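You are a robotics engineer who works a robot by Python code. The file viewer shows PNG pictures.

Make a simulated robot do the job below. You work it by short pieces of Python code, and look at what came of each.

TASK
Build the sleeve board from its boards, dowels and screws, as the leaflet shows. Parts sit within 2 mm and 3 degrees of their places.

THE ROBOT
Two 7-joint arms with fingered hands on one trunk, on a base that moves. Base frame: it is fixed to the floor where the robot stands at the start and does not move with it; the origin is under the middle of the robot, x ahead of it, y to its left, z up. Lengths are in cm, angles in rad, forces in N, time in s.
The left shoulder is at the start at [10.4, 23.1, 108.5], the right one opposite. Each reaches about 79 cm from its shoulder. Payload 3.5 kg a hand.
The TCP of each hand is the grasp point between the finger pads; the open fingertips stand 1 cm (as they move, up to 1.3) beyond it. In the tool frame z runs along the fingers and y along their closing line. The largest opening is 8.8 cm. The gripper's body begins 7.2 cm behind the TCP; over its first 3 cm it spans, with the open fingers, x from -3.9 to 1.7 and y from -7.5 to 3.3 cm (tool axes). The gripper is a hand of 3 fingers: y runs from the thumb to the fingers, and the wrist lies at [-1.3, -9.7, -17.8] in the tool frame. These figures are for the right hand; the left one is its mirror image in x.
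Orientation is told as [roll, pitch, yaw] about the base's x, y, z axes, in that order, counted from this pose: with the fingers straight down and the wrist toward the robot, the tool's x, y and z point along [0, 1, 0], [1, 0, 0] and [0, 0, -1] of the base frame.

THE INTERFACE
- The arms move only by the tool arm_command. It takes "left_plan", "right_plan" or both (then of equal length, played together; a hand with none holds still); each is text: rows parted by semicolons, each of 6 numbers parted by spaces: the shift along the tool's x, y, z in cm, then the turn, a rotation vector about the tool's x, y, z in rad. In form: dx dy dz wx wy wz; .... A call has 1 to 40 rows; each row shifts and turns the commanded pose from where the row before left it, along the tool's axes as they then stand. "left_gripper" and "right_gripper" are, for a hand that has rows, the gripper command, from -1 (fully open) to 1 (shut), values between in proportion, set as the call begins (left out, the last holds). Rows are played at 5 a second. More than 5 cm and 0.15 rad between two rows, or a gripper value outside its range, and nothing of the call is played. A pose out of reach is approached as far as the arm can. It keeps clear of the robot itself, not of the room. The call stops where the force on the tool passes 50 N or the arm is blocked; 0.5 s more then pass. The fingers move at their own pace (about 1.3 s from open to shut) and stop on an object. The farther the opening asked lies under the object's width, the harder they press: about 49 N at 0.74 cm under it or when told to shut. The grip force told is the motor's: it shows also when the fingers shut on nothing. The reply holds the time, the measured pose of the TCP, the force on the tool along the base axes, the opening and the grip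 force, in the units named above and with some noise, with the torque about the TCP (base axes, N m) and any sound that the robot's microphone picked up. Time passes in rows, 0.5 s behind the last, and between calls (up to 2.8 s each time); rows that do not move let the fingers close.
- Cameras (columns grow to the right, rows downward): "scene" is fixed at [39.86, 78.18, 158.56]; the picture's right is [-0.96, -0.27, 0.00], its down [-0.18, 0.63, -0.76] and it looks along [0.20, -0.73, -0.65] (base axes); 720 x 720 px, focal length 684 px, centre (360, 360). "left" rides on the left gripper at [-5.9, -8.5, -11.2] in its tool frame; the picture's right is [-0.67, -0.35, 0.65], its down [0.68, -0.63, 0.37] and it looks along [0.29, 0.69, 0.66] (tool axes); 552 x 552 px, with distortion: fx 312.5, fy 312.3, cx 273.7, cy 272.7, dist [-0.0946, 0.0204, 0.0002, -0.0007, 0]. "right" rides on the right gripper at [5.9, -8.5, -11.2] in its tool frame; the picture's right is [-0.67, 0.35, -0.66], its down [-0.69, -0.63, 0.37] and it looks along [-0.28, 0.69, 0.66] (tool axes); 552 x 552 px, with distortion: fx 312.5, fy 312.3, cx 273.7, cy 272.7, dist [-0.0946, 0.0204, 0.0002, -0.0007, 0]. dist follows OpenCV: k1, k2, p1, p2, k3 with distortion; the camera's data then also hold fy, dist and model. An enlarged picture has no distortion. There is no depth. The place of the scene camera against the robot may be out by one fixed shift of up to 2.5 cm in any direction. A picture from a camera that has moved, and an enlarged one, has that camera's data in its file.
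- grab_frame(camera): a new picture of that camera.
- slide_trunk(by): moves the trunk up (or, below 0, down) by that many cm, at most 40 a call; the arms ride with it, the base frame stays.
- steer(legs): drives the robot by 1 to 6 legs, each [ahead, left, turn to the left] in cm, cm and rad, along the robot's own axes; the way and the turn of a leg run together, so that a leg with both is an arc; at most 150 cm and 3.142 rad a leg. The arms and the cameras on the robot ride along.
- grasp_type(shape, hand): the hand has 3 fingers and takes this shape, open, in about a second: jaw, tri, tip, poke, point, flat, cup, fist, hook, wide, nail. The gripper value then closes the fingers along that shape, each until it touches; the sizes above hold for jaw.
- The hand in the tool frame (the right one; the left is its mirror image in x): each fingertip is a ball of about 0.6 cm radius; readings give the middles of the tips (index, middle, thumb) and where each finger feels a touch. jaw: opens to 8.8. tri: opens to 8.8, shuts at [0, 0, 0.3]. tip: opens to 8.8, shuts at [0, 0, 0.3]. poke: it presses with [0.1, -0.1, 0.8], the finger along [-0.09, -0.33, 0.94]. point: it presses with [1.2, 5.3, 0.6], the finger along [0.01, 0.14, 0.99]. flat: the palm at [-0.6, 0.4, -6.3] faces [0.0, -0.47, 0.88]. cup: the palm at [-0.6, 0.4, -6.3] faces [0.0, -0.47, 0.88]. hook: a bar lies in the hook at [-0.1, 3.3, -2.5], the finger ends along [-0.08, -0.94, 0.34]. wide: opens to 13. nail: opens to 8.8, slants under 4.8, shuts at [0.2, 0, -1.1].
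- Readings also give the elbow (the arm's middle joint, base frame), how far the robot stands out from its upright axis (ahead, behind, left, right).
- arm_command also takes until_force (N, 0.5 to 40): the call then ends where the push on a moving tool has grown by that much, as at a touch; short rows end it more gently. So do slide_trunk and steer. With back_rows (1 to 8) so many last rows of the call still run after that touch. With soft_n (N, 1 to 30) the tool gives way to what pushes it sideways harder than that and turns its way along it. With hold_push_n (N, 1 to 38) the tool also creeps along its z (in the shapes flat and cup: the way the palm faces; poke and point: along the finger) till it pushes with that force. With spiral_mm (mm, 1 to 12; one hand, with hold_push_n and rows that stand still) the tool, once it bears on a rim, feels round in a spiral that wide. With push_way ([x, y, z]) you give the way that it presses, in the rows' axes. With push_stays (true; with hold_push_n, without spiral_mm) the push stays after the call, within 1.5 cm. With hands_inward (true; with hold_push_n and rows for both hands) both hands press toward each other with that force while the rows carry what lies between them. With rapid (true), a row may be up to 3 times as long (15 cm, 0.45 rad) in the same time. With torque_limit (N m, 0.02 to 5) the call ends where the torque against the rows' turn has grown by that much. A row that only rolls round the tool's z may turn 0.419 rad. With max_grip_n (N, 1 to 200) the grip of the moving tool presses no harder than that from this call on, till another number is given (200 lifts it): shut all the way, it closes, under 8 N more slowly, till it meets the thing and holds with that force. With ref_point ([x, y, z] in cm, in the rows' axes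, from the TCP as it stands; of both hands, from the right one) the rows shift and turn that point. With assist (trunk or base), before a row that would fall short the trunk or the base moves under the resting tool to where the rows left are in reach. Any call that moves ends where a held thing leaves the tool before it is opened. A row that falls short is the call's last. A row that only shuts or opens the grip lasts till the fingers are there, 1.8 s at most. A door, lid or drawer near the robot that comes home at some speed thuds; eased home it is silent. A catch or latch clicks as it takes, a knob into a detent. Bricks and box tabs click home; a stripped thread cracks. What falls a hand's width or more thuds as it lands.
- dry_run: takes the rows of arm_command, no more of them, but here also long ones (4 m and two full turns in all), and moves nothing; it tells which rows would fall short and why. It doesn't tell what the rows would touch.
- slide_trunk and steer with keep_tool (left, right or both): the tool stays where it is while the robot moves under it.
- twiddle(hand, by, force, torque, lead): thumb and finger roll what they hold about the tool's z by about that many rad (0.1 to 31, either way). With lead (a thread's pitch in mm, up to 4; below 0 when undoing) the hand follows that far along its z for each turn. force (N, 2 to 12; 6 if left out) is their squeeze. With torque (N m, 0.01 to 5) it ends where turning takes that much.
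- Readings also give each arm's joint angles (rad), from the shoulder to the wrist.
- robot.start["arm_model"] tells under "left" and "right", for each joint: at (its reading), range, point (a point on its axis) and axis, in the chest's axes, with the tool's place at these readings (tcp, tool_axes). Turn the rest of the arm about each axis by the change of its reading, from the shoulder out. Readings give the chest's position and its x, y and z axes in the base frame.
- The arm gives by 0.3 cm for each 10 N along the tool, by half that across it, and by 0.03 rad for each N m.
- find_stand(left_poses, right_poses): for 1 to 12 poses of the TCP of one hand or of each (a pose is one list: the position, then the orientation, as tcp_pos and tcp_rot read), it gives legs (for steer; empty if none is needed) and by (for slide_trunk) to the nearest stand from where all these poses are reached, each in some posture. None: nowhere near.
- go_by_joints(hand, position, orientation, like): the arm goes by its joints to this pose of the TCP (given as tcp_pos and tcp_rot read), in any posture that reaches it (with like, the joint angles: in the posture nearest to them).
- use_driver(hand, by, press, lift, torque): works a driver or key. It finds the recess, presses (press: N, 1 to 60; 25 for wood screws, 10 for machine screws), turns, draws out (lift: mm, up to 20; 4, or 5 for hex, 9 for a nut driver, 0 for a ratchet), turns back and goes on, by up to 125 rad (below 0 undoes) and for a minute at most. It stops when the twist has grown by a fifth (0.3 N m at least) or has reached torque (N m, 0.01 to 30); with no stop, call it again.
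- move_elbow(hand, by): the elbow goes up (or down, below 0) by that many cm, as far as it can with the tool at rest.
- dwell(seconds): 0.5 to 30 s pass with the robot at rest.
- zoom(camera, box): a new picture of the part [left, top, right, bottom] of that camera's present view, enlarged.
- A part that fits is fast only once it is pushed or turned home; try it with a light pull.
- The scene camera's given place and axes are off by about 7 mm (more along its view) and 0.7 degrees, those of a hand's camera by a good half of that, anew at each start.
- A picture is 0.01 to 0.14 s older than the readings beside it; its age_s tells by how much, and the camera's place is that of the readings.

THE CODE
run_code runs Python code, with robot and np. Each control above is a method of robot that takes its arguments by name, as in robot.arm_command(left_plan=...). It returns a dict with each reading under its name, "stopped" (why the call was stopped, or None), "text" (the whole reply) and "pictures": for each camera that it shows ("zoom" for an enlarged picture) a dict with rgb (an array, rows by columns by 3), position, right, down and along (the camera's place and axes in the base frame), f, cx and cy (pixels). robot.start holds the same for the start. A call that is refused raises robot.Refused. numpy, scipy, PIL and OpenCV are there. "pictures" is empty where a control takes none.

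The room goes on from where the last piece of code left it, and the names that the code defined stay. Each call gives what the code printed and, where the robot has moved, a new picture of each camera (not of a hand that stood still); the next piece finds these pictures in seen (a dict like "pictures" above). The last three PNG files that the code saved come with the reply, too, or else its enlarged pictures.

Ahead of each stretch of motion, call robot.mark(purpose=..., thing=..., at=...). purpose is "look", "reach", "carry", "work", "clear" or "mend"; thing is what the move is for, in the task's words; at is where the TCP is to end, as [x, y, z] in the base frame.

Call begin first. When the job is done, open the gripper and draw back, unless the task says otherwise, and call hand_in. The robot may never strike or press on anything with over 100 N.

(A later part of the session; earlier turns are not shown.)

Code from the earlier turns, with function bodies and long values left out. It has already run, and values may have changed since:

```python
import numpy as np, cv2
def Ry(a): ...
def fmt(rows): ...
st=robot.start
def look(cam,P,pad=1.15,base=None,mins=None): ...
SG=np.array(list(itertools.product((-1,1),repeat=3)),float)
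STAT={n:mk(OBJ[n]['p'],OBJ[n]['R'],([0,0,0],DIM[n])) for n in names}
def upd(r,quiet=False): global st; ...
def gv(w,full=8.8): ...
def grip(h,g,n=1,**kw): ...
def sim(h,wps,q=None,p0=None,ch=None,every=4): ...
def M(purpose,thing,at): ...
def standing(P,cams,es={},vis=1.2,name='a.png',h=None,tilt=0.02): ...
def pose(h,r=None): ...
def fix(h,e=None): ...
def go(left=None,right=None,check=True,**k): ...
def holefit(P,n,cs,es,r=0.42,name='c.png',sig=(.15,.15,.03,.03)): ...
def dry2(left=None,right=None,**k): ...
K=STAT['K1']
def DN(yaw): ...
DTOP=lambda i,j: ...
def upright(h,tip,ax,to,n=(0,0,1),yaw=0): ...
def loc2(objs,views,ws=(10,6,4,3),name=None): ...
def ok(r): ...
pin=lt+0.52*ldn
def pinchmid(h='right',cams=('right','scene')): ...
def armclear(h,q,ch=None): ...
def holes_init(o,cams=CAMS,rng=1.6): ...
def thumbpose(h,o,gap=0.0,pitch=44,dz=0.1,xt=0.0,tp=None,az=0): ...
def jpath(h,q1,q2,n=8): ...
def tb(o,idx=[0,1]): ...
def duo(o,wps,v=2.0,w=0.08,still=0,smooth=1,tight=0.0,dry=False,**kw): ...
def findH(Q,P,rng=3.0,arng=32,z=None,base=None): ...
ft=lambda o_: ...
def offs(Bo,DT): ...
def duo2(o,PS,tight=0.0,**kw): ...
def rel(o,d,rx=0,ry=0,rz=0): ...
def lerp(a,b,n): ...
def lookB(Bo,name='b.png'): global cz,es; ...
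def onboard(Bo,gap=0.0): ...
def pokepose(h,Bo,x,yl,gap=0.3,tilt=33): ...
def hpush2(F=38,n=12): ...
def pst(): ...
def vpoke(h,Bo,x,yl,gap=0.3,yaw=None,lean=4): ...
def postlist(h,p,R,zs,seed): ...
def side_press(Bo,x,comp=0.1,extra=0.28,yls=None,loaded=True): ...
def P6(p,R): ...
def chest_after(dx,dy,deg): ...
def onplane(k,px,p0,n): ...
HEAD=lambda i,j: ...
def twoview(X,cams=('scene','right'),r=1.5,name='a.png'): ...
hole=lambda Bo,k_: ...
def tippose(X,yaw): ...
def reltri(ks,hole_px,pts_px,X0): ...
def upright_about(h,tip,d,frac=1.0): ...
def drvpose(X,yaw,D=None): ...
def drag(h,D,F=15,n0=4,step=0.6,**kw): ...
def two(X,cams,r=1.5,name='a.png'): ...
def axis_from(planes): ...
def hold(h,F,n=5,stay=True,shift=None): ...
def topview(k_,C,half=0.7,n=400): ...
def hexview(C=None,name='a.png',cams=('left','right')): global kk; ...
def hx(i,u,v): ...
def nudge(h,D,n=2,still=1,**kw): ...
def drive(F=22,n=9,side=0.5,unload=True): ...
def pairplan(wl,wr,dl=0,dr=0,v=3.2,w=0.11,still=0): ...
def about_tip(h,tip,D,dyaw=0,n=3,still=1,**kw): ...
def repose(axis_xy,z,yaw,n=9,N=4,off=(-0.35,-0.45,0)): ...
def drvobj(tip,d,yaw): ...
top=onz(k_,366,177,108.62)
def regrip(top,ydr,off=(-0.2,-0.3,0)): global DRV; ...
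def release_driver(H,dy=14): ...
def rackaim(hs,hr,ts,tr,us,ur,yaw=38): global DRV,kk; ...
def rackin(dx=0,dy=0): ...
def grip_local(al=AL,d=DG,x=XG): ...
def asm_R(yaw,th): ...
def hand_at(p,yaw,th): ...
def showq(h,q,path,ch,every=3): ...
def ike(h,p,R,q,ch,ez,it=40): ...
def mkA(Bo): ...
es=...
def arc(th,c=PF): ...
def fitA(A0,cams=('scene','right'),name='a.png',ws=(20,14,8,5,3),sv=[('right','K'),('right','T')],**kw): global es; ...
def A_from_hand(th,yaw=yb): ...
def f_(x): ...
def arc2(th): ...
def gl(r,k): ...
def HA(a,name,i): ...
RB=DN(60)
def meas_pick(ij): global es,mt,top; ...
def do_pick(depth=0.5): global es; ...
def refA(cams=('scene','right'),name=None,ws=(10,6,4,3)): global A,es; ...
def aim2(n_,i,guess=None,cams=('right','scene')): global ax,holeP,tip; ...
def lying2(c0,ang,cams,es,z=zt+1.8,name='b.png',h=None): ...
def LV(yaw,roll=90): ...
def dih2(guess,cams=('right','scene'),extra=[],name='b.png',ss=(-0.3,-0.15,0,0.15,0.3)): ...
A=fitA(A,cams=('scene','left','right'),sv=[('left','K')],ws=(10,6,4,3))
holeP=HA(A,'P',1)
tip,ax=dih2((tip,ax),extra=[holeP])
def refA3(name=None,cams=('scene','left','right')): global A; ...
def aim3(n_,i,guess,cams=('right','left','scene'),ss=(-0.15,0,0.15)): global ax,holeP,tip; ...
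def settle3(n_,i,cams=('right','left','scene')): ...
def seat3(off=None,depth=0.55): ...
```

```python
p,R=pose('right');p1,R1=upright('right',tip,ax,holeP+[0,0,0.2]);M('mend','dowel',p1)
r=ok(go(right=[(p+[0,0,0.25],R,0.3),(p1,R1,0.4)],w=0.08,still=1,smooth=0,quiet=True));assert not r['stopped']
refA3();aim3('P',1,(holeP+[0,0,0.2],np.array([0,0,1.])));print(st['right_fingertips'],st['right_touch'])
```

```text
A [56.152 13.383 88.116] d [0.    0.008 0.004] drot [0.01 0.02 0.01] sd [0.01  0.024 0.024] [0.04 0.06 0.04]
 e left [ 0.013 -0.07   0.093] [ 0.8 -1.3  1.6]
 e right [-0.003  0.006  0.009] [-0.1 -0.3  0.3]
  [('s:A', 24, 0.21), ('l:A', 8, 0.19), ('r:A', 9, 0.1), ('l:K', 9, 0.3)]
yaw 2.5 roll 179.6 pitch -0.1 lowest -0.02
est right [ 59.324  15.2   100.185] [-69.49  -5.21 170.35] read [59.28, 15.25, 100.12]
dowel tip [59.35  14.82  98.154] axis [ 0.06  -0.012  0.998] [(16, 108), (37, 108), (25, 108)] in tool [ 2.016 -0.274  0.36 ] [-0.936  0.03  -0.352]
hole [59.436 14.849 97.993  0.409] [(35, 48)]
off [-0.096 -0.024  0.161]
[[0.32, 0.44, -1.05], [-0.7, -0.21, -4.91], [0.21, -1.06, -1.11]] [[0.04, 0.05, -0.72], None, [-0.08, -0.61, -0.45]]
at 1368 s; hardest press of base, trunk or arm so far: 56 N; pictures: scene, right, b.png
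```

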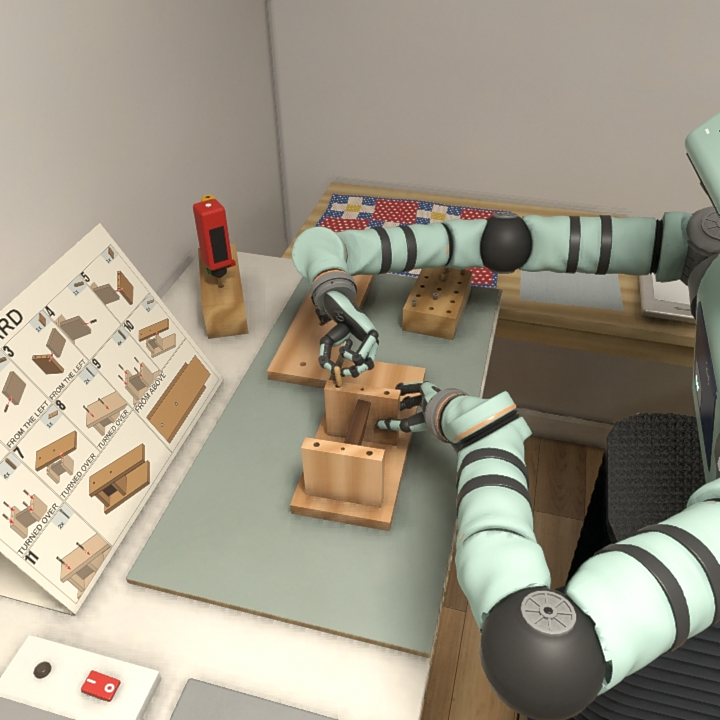

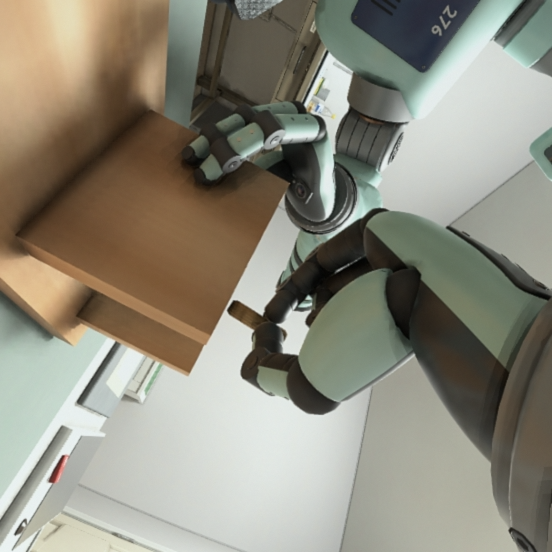

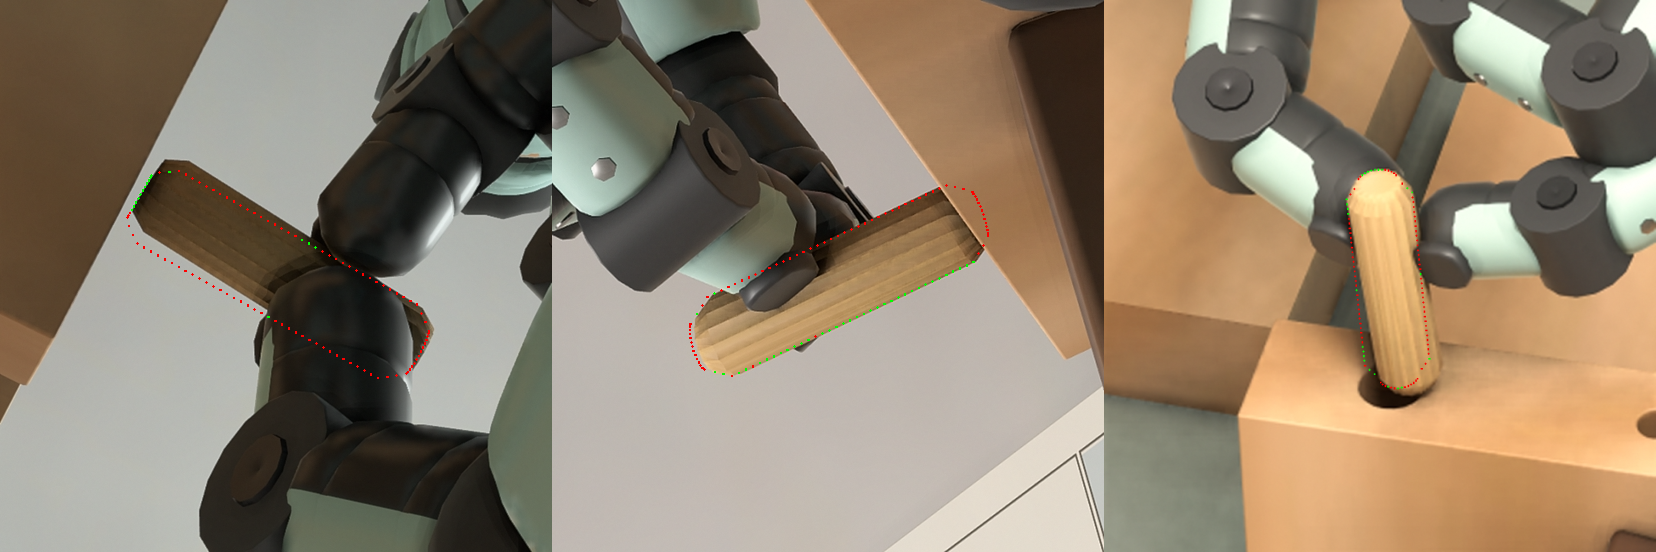

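```python
aim3('P',1,(holeP+[-0.26,0,0.15],np.array([0.13,0,0.99])))
```

```text
est right [ 59.324  15.2   100.185] [-69.49  -5.21 170.35] read [59.28, 15.25, 100.12]
dowel tip [59.155 14.908 98.178] axis [ 0.132 -0.044  0.99 ] [(39, 108), (41, 108), (57, 108)] in tool [ 1.993 -0.066  0.408] [-0.928 -0.047 -0.37 ]
hole [59.435 14.847 97.993  0.41 ] [(36, 48)]
off [-0.29   0.065  0.184]
at 1368 s; hardest press of base, trunk or arm so far: 56 N; pictures: b.png
```

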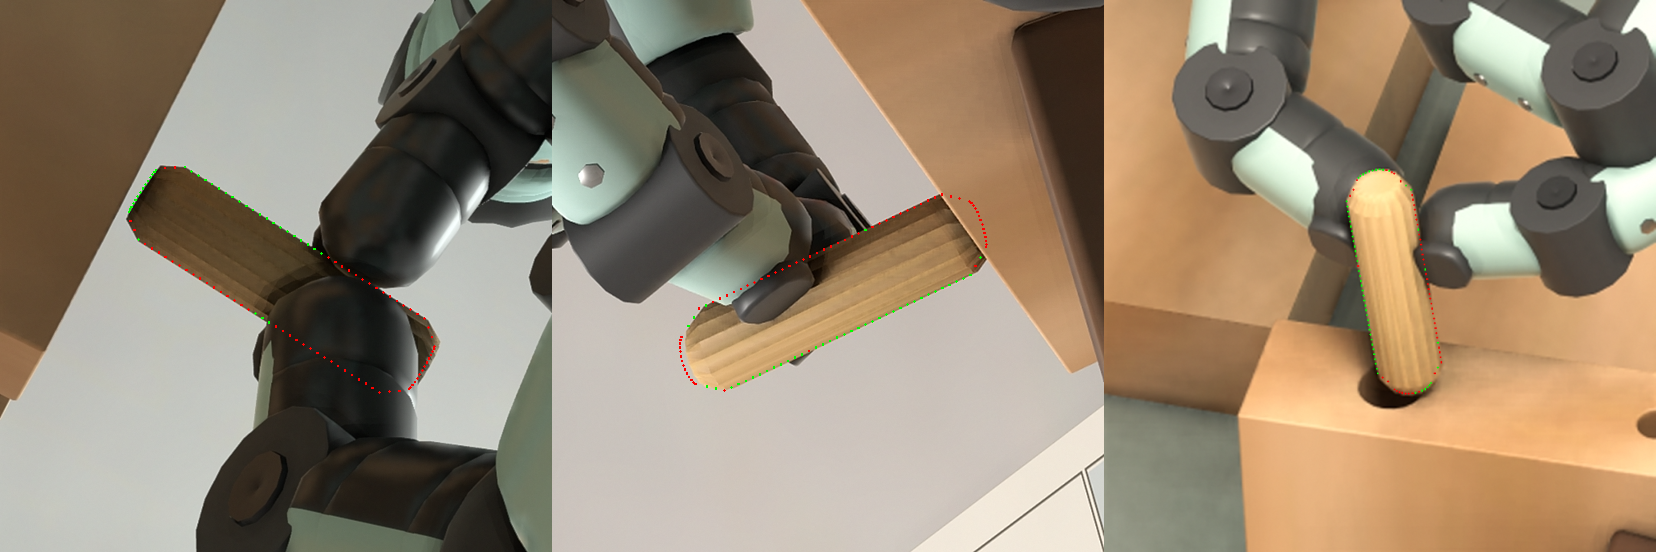

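```python
p1,R1=upright('right',tip,ax,holeP+[-0.02,0,0.1]);M('mend','dowel',p1)
r=ok(go(right=[(p1,R1,0.3)],w=0.07,still=0,smooth=0,quiet=True));assert not r['stopped']
refA3();aim3('P',1,(holeP+[0,0,0.1],np.array([0,0,1.])));print(st['right_fingertips'],st['right_touch'])
```

```text
A [56.154 13.379 88.115] d [ 0.002 -0.005 -0.001] drot [-0.01 -0.01 -0.01] sd [0.01  0.024 0.024] [0.05 0.06 0.04]
 e left [ 0.01  -0.077  0.088] [ 0.7 -1.3  1.7]
 e right [ 0.078  0.029 -0.071] [-0.7  1.7  0.6]
  [('s:A', 24, 0.19), ('l:A', 8, 0.18), ('r:A', 12, 0.13), ('l:K', 9, 0.29)]
yaw 2.4 roll 179.6 pitch -0.1 lowest -0.02
est right [ 59.235  15.194 100.111] [-68.31   2.67 170.32] read [59.15, 15.3, 99.98]
dowel tip [59.31  14.874 98.061] axis [ 0.007 -0.01   1.   ] [(38, 108), (70, 108), (46, 108)] in tool [ 2.02  -0.032  0.478] [-0.924 -0.055 -0.377]
hole [59.442 14.851 97.992  0.404] [(39, 48)]
off [-0.139  0.031  0.069]
[[0.32, 0.44, -1.05], [-0.7, -0.21, -4.91], [0.21, -1.06, -1.11]] [[0.0, 0.11, -0.65], None, [-0.14, -0.58, -0.44]]
at 1369 s; hardest press of base, trunk or arm so far: 56 N; pictures: scene, right, b.png
```

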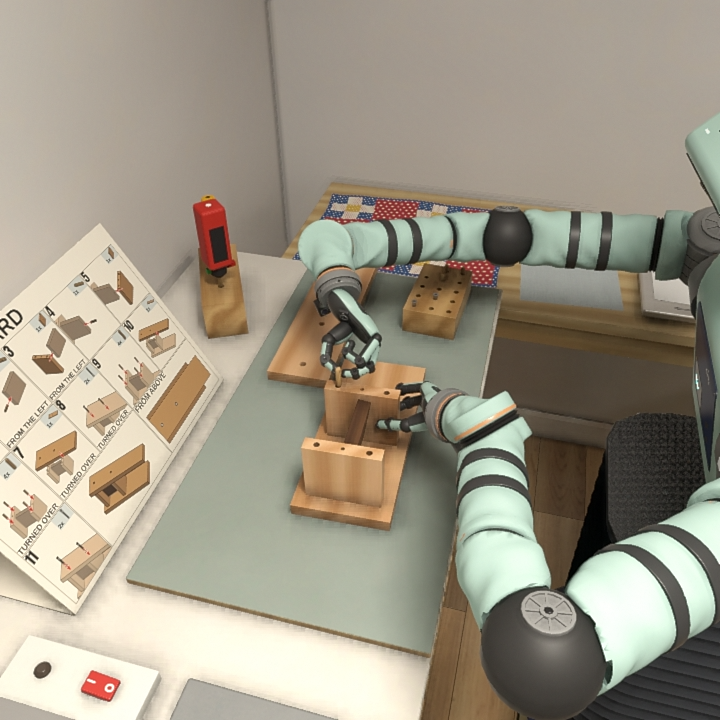

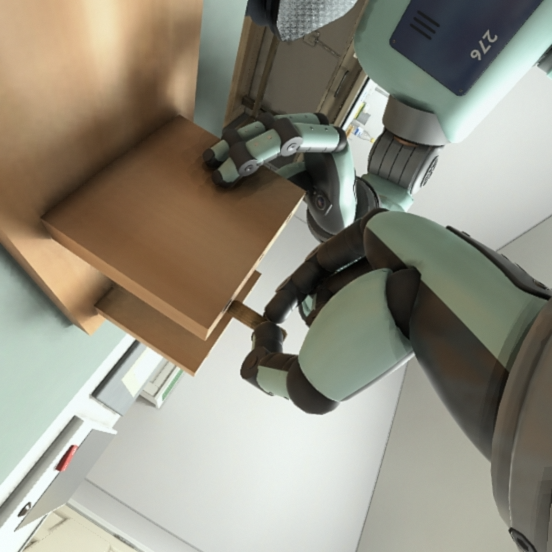

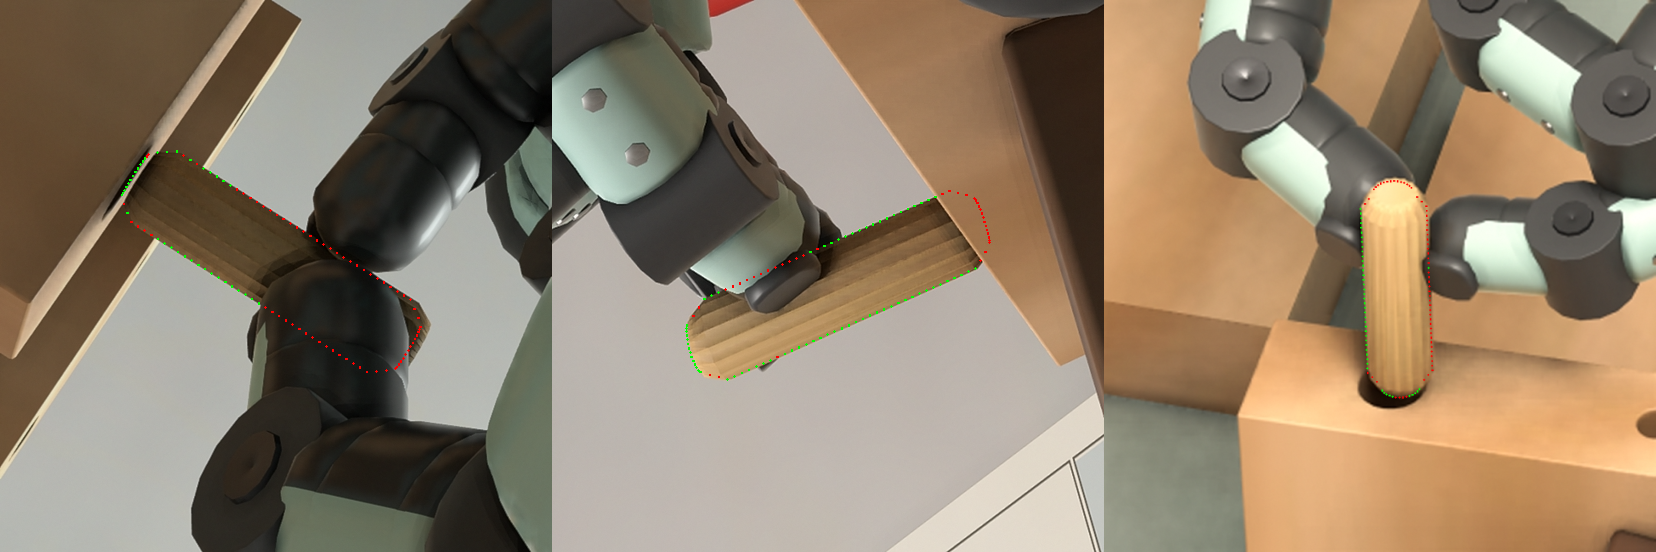

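```python
M('work','dowel',pose('right')[0]-[0,0,0.6])
nudge('right',[0.11,-0.02,-0.1],n=1,still=0)
refA3();aim3('P',1,(holeP+[0,0,-0.03],np.array([0,0,1.])));print(st['right_contact_force'],st['right_touch'])
```

```text
A [56.149 13.385 88.122] d [-0.005  0.006  0.007] drot [-0.01 -0.02 -0.01] sd [0.011 0.024 0.024] [0.04 0.06 0.04]
 e left [ 0.003 -0.073  0.077] [ 0.7 -1.1  1.9]
 e right [-0.027  0.038 -0.113] [-0.5  0.4 -0.9]
  [('s:A', 24, 0.19), ('l:A', 8, 0.17), ('r:A', 12, 0.15), ('l:K', 9, 0.27)]
yaw 2.4 roll 179.7 pitch -0.1 lowest -0.02
est right [ 59.412  15.275 100.018] [-68.22   2.51 170.42] read [59.35, 15.41, 99.84]
dowel tip [59.482 14.942 98.03 ] axis [ 0.004 -0.006  1.   ] [(36, 108), (49, 108), (54, 108)] in tool [ 1.967 -0.038  0.444] [-0.925 -0.049 -0.376]
hole [59.439 14.861 97.999  0.409] [(35, 48)]
off [0.038 0.089 0.031]
[-0.7, -0.2, -0.1] [[-0.03, 0.08, -0.55], None, [-0.07, -0.64, -0.44]]
at 1370 s; hardest press of base, trunk or arm so far: 56 N; pictures: scene, b.png
```

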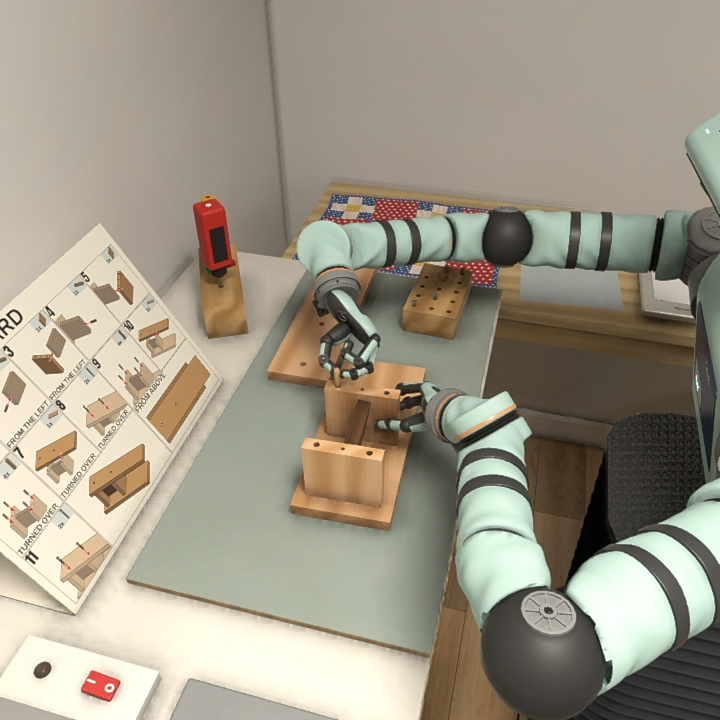

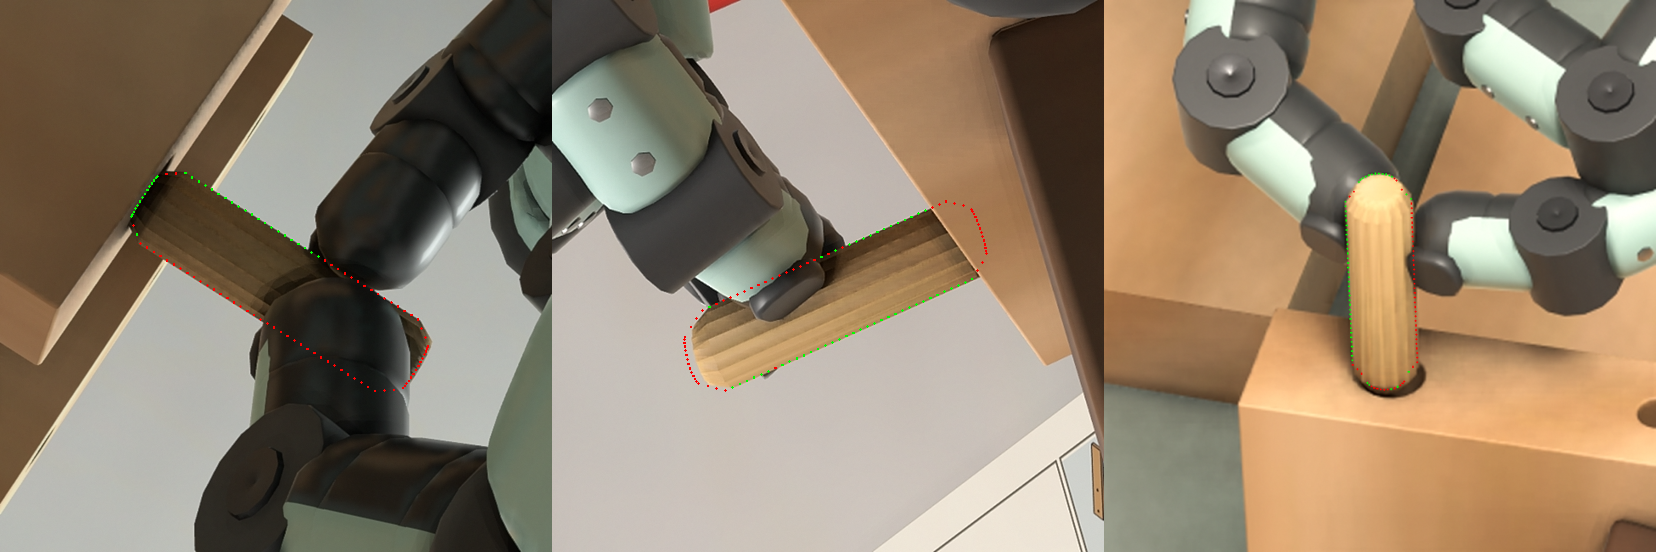

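```python
nudge('right',[-0.06,-0.09,-0.05],n=1,still=0)
refA3();aim3('P',1,(holeP+[0,0,-0.03],np.array([0,0,1.])));print(st['right_contact_force'],st['right_touch'])
```

```text
A [56.154 13.374 88.107] d [ 0.005 -0.01  -0.015] drot [0.01 0.   0.01] sd [0.01  0.024 0.024] [0.04 0.06 0.04]
 e left [ 0.012 -0.082  0.096] [ 0.6 -1.2  1.5]
 e right [ 0.061  0.096 -0.07 ] [-1.3  1.1 -0.1]
  [('s:A', 24, 0.18), ('l:A', 8, 0.16), ('r:A', 12, 0.15), ('l:K', 9, 0.31)]
yaw 2.4 roll 179.7 pitch -0.1 lowest -0.03
est right [59.325 15.149 99.929] [-68.35   2.53 170.35] read [59.39, 15.28, 99.86]
dowel tip [59.379 14.853 97.913] axis [ 0.02  -0.024  1.   ] [(22, 108), (40, 108), (53, 108)] in tool [ 1.98  -0.014  0.482] [-0.92  -0.068 -0.387]
hole [59.438 14.836 97.985  0.411] [(32, 48)]
off [-0.067  0.019 -0.071]
[-0.6, 0.3, -0.4] [[-0.01, 0.02, -0.58], None, [-0.15, -0.6, -0.53]]
at 1370 s; hardest press of base, trunk or arm so far: 56 N; pictures: scene, b.png
```

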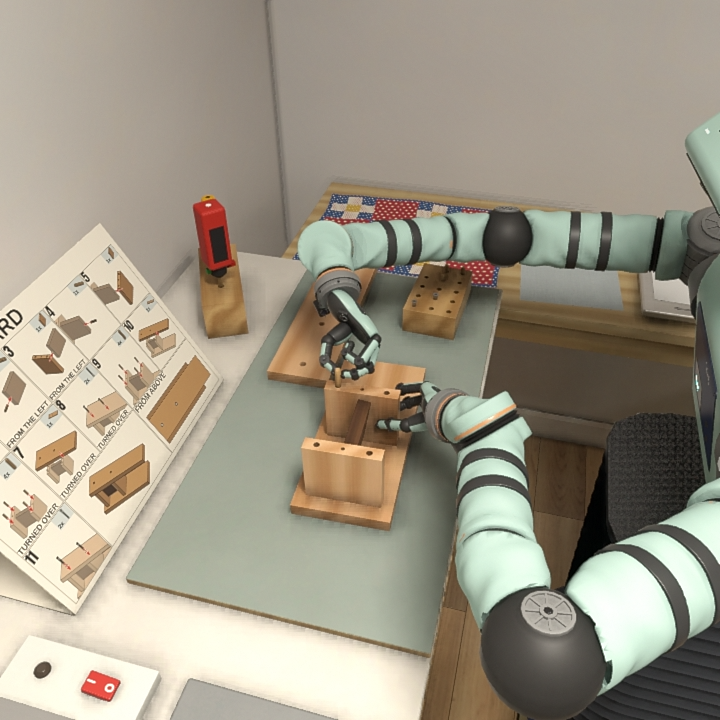

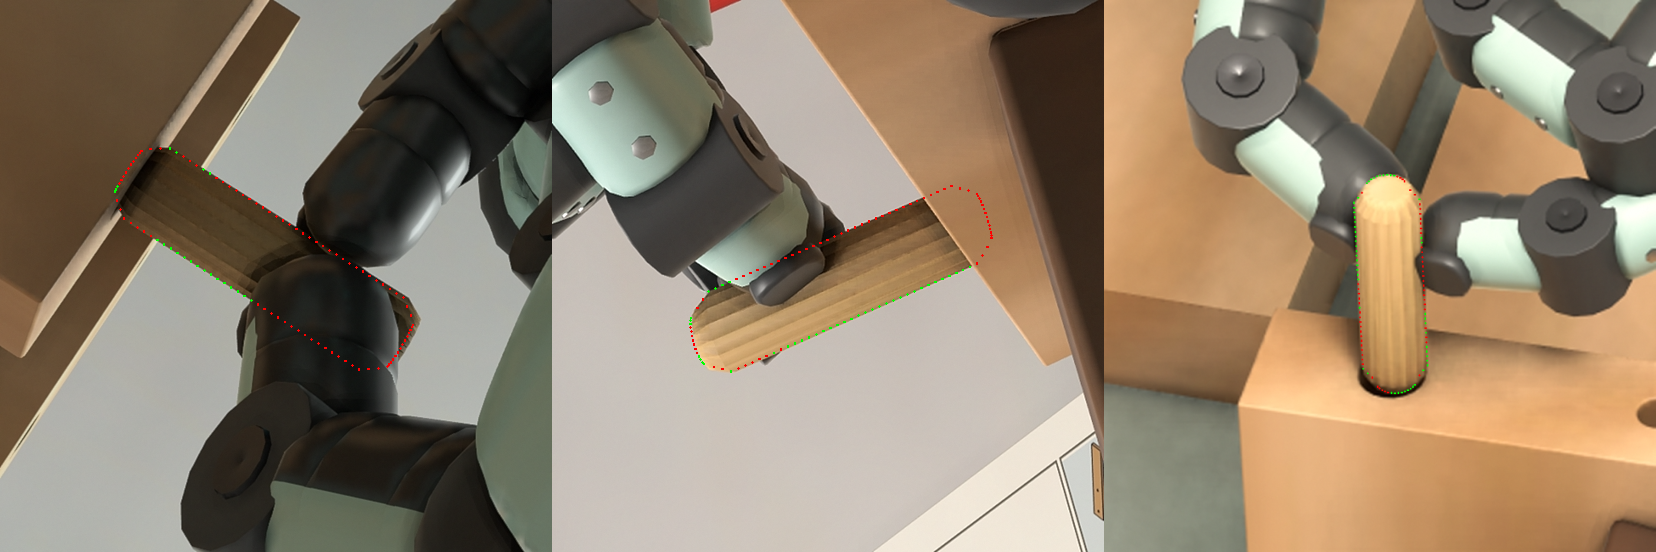

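```python
z0=pose('right')[0][2]
r=nudge('right',[0.02,0,-0.7],n=7,still=0,until_force=2.5);print(r['stopped'],z0-st['right_tcp_pos'][2])
refA3();aim3('P',1,(holeP+[0,0,-0.4],np.array([0,0,1.])),ss=(-0.3,-0.15,0,0.15,0.3));print(st['right_contact_force'],st['right_touch'])
```

```text
stopped in row 5 (right hand): the force on the tool changed by as much as was asked; the commanded pose now lies on the row's line, as far along as the tool got 0.3788541039827038
A [56.182 13.365 88.069] d [ 0.028 -0.009 -0.037] drot [-0.03 -0.34  0.1 ] sd [0.01  0.024 0.024] [0.04 0.06 0.04]
 e left [ 0.018 -0.104  0.093] [ 0.  -1.   1.2]
 e right [0.063 0.135 0.012] [-1.3  0.5 -0.1]
  [('s:A', 24, 0.2), ('l:A', 8, 0.1), ('r:A', 10, 0.15), ('l:K', 9, 0.33)]
yaw 2.5 roll 180.0 pitch -0.1 lowest -0.04
est right [59.28  15.152 99.644] [-68.27   2.53 170.41] read [59.09, 15.23, 99.55]
dowel tip [59.39  14.898 97.672] axis [ 0.002 -0.006  1.   ] [(22, 108), (58, 108), (43, 108)] in tool [ 1.923 -0.063  0.516] [-0.926 -0.047 -0.376]
hole [59.409 14.845 97.966  0.413] [(32, 48)]
off [-0.026  0.059 -0.294]
[1.4, -0.3, 0.3] [[0.02, 0.05, -0.52], None, [-0.07, -0.59, -0.53]]
at 1372 s; hardest press of base, trunk or arm so far: 56 N; pictures: scene, b.png
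```

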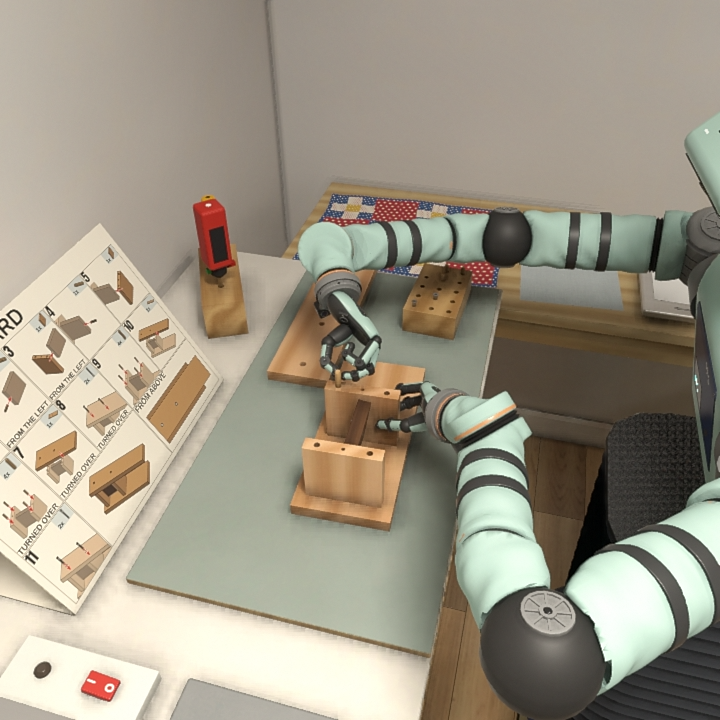

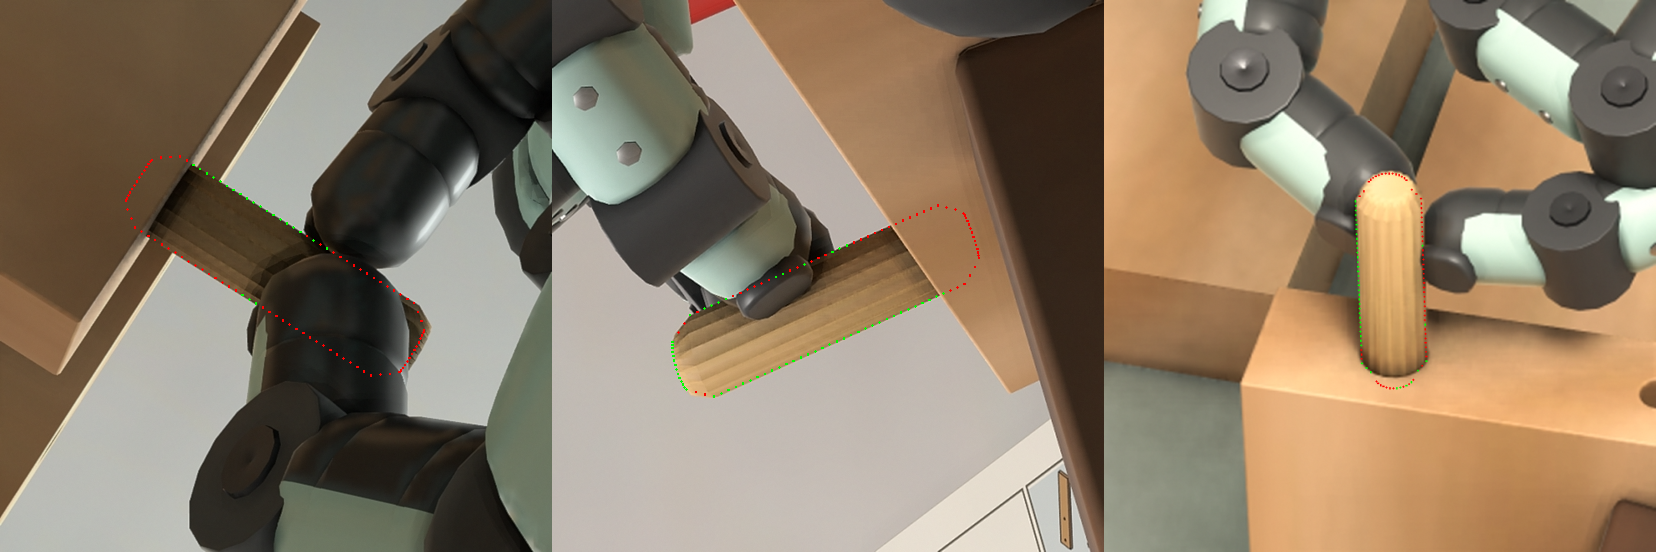

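```python
p,R=pose('right');back=p-R[:,2]*5+[0,0,1.5];M('clear','dowel',back)
grip('right',gv(2.4,8.2),n=2,max_grip_n=32)
r=ok(go(right=[(p-R[:,2]*1.5,R,1.2),(back,R,2.5)],quiet=True))
pre=DTOP(0,-1)+[0,0,1.2];M('reach','dowel',pre)
r=upd(robot.grasp_type(shape='tip',hand='right'),True)
wp=[(np.array([55,-8,104.]),DN(100)@Ry(0)),(pre+[0,1,4.5],DN(66)),(pre+[0,0,2],RB,2),(pre,RB,1.5)]
print(dry2(right=wp)[:30]);q=sim('right',wp);print(armclear('right',q))
two(holeP+[0,0,1.2],['scene','right','left'],2.5,name='b.png');
```

```text
t 1373.1 stopped: None
  right [59.31, 15.2, 99.64] [-68.2   2.6 170.5] F [0.7, -0.5, 0.1] M [0.03, -0.02, 0.0] w 2.63 gf 0.0 elb [41.34, -17.59, 105.48] q [ 1.67  0.44 -0.96  0.8  -1.18  1.76 -0.17]
  | left_touch: [[-0.46, 0.77, 0.26], [1.11, 0.76, 0.28], [0.08, -0.97, 0.21]]
  | right joints allow a turn about the tool's z of: [4.014, -2.793]
  | hardest press of base, trunk or arm so far: 56 N
  | stops so far: 6, the hardest at 54 N
  tips [[0.1, 1.93, -1.07], [-0.69, -0.3, -4.03], [0.12, -1.95, -1.23]]
every row is in reach
right fi
0 [ 57.7   9.3 103.3] q [ 1.63  0.66 -0.92  1.08 -1.15  1.7   0.09] elb [ 40. -24. 106.] wr [ 63.  -8. 112.] err 0.000
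4 [ 56.9   3.8 103.5] q [ 1.63  0.87 -0.94  1.33 -1.16  1.52  0.73] elb [ 39. -30. 108.] wr [ 60. -12. 116.] err 0.000
8 [ 56.   -1.7 103.7] q [ 1.72  1.02 -1.04  1.42 -1.23  1.53  1.23] elb [ 37. -33. 112.] wr [ 58. -15. 119.] err 0.000
12 [ 55.1  -7.3 104. ] q [ 1.84  1.1  -1.19  1.4  -1.34  1.69  1.58] elb [ 35. -34. 115.] wr [ 58. -17. 122.] err 0.000
16 [ 52.4 -18.2 100.3] q [ 1.65  1.49 -1.16  1.72 -1.32  1.41  2.  ] elb [ 27. -42. 114.] wr [ 51. -28. 118.] err 0.000
20 [ 51.5 -23.   94.4] q [ 1.48  1.66 -1.19  1.86 -1.31  1.11  2.23] elb [ 22. -45. 114.] wr [ 48. -32. 112.] err 0.000
(np.float64(25.0), np.float64(19.9))
at 1376 s; hardest press of base, trunk or arm so far: 56 N; pictures: scene, right, b.png
```

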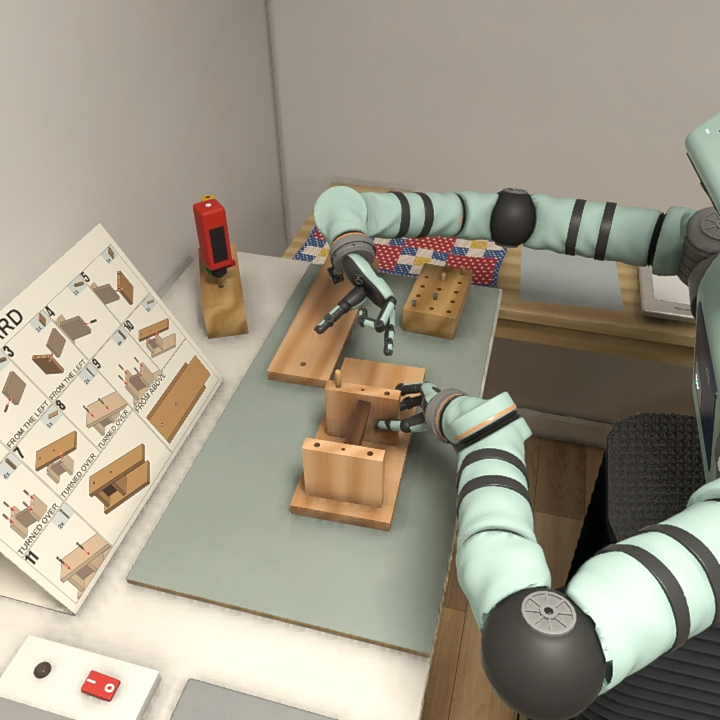

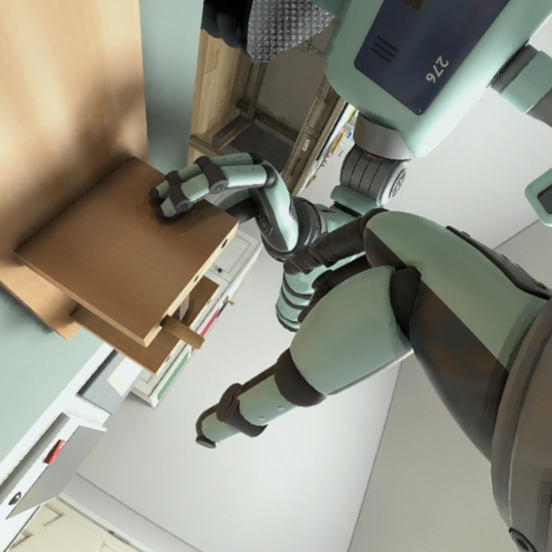

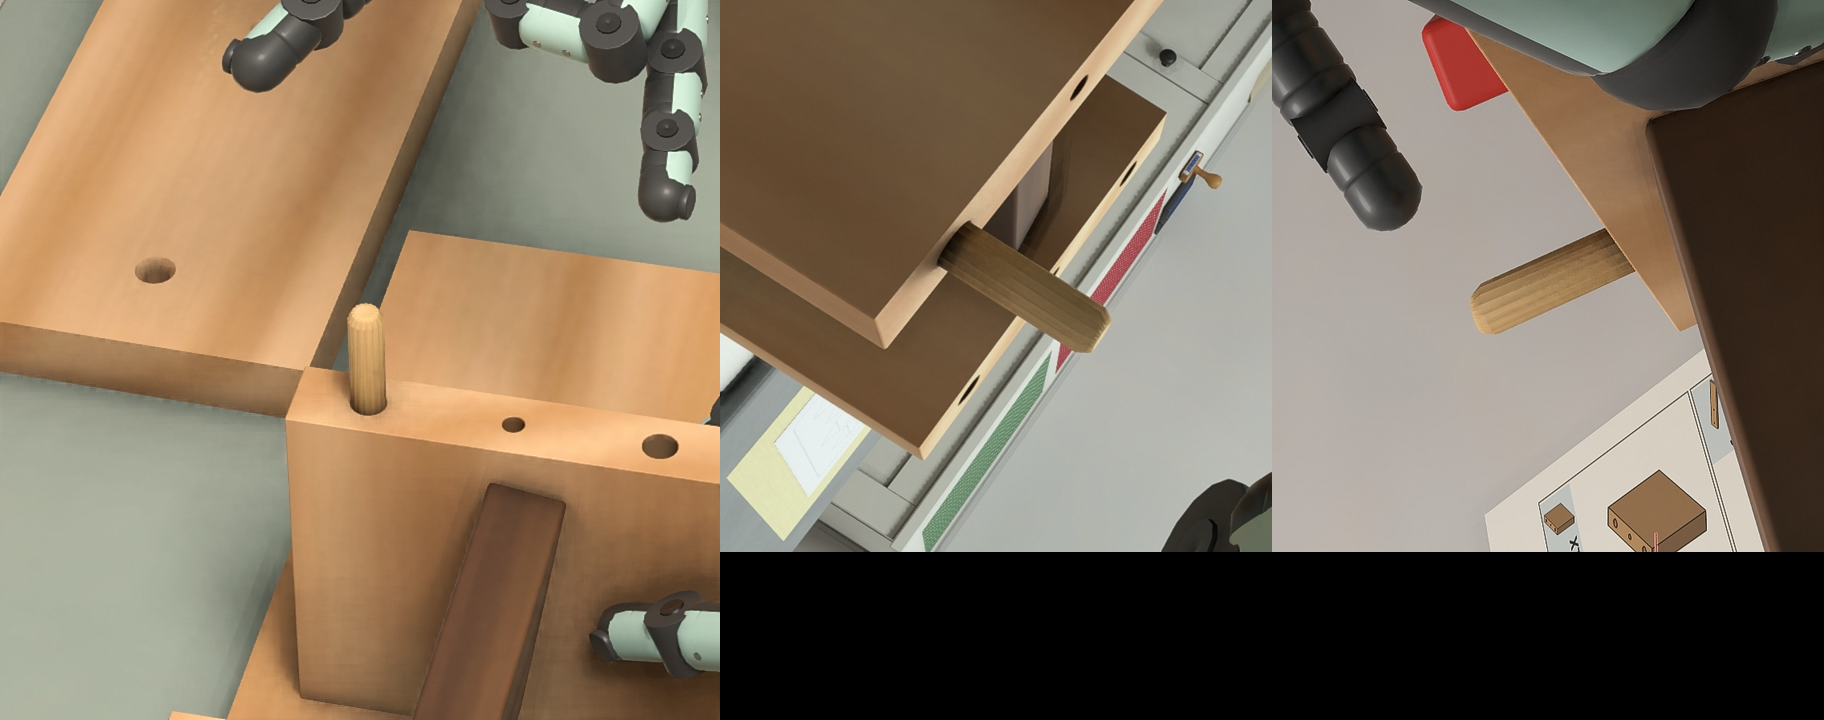

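```python
r=ok(go(right=wp,rg=gv(1.7,8.2),still=1,max_grip_n=32));print(st['right_fingertips'])
meas_pick((0,-1))
```

```text
rows 24
t 1382.0 stopped: None
  right [51.36, -23.09, 94.2] [-0.1  0.2 59.9] F [-0.3, 0.1, 0.2] M [0.03, 0.0, -0.02] w 1.87 gf 0.1 elb [21.18, -44.8, 113.39] q [ 1.46  1.66 -1.16  1.87 -1.32  1.1   2.24]
  | left_touch: [[-0.43, 0.79, 0.31], [1.12, 0.87, 0.36], [0.07, -0.99, 0.19]]
  | right joints allow a turn about the tool's z of: [0.349, -5.585]
  | hardest press of base, trunk or arm so far: 56 N
  | stops so far: 6, the hardest at 54 N
[[0.03, 1.44, 0.35], [-0.68, -0.26, -3.84], [0.05, -1.61, 0.27]]
 e right [ 0.067 -0.042  0.097] [-1.   1.7  2.9]
  [('r:K', 5, 0.2), ('r:T', 5, 0.06)]
est right [ 51.537 -23.015  94.222] [-0.14  0.05 59.65] read [51.36, -23.09, 94.2]
dowel top [ 51.451 -23.003  93.255  -0.1    -0.046] [(39, 74), (24, 74)]
ball [ 52.201 -21.766  93.939] model [ 52.239 -21.758  93.871] [(14, 40), (8, 40)] in tool [0.058 1.414 0.282]
ball [ 50.644 -24.334  93.927] model [ 50.68  -24.38   93.954] [(17, 40), (15, 40)] in tool [ 0.105 -1.589  0.297]
mid in tool [ 0.082 -0.087  0.29 ] top-nominal [-0.004 -0.042  0.094]
at 1382 s; hardest press of base, trunk or arm so far: 56 N; pictures: scene, right, c.png, a.png, b.png
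```

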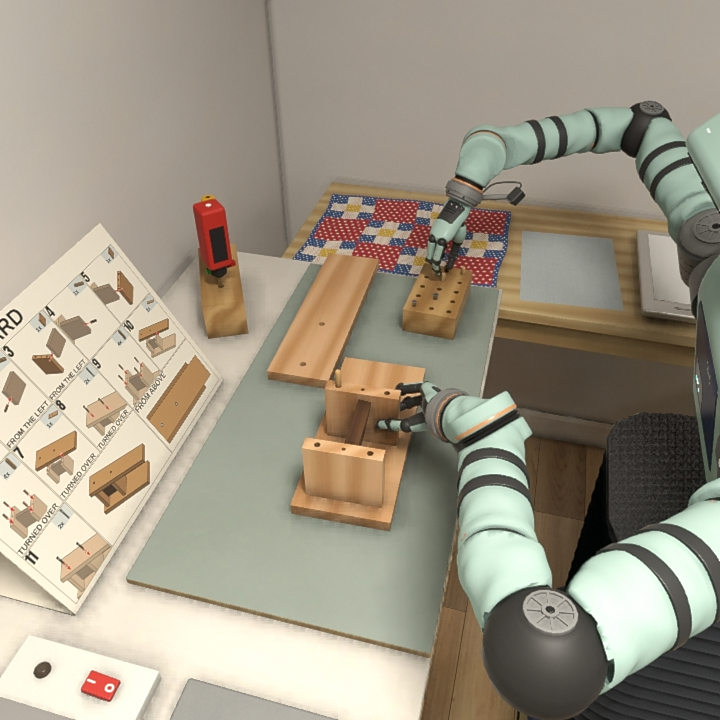

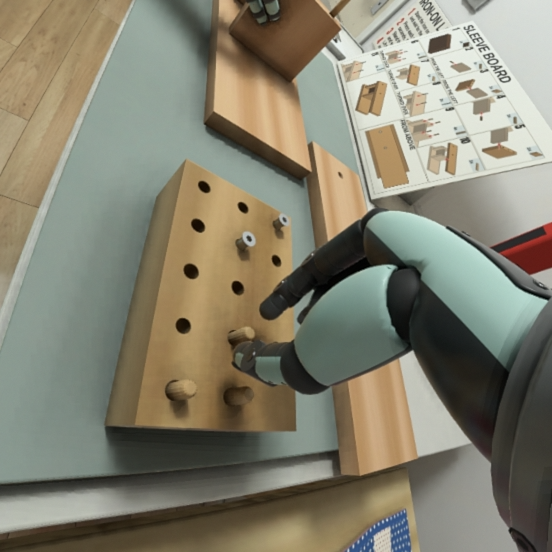

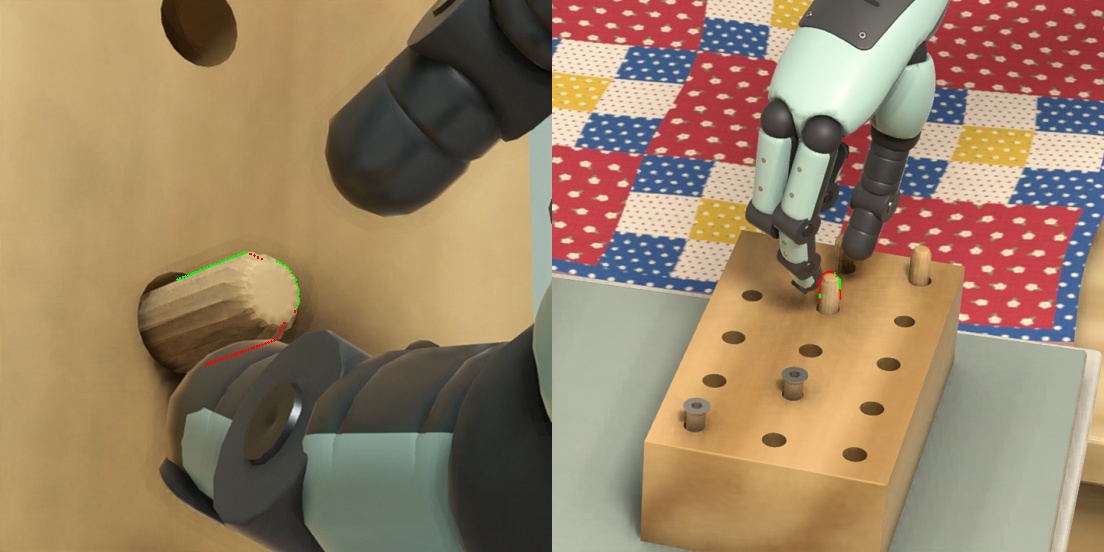

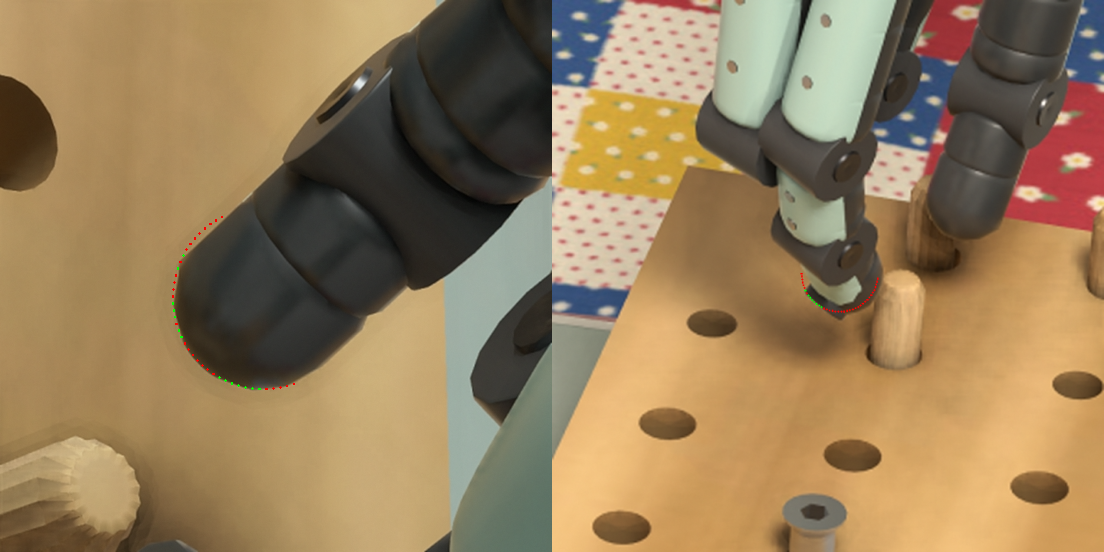

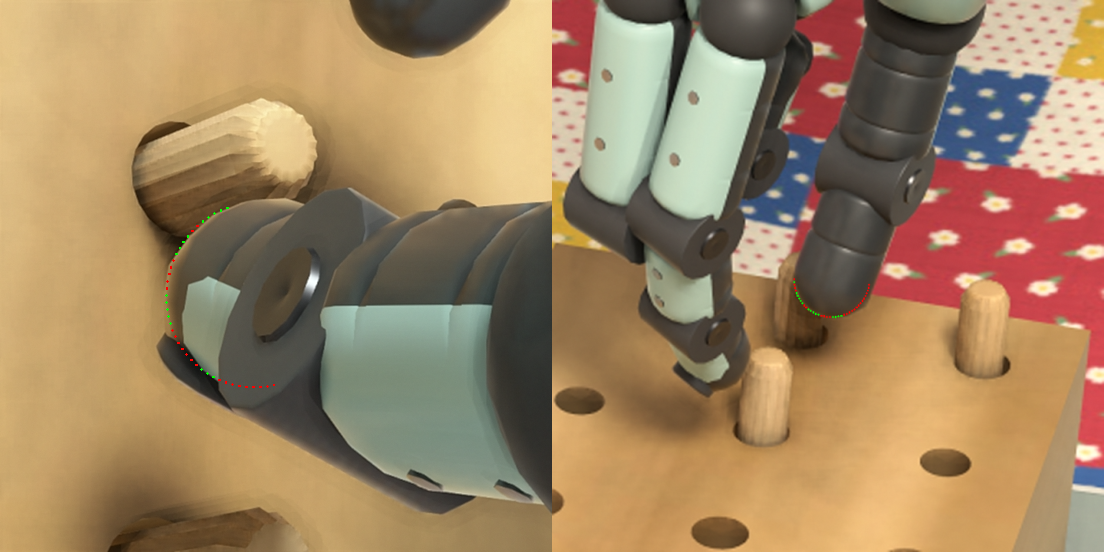

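```python
MT=np.array([0.07,-0.06,0.31])
def descend(ij,depth=0.5):
    global es,pin
    p,R=pose('right');pin=top[:3]+np.r_[0.4*top[3:5],-1]*depth;d_=pin-(p+R@MT);print('go',d_);M('reach','dowel',p+d_)
    rows=[np.r_[d_[:2]*0.7,d_[2]*0.25],np.r_[d_[:2]*0.3,d_[2]*0.25],[0,0,d_[2]*0.25],[0,0,d_[2]*0.25]]
    r=ok(upd(robot.arm_command(right_plan=fmt([np.r_[R.T@np.array(d),0,0,0] for d in rows])),True));assert not r['stopped']
    es=loc2({'K':K,'T':STAT['T']},[('right','K'),('right','T')]);p,R=fix('right',es['right'])
    t2=standing(top[:3],['right','scene'],es,vis=1.1,name='c.png',h='right',tilt=0.05);m_=pinchmid();pin=t2[:3]+np.r_[0.4*t2[3:5],-1]*(t2[2]-m_[2])
    print('dowel - ball mid (tool)',R.T@(pin-m_),'dowel - nominal',R.T@(pin-p)-MT,'depth',t2[2]-m_[2],st['right_contact_force'])
descend((0,-1));print(list(robot.grab_frame(camera='right').keys()))
```

```text
go [-0.016  0.02  -1.158]
 e right [ 0.177 -0.074  0.112] [-0.6  0.1  3.1]
  [('r:K', 5, 0.18), ('r:T', 6, 0.07)]
est right [ 51.54  -22.95   93.055] [-0.17  0.02 59.66] read [51.54, -22.94, 93.02]
dowel top [ 51.412 -23.024  93.258  -0.016  -0.006] [(50, 74), (48, 74)]
ball [ 52.138 -21.761  92.876] model [ 52.243 -21.693  92.705] [(13, 40), (9, 40)] in tool [0.086 1.328 0.179]
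ball [ 50.667 -24.276  92.742] model [ 50.685 -24.315  92.786] [(15, 40), (21, 40)] in tool [ 0.085 -1.586  0.313]
dowel - ball mid (tool) [-0.009 -0.002  0.   ] dowel - nominal [ 0.006 -0.071 -0.064] depth 0.4490386906995383 [0.0, 0.3, -0.1]
['stopped', 'text', 'taken', 'pictures']
at 1383 s; hardest press of base, trunk or arm so far: 56 N; pictures: scene, right, c.png, a.png, b.png
```

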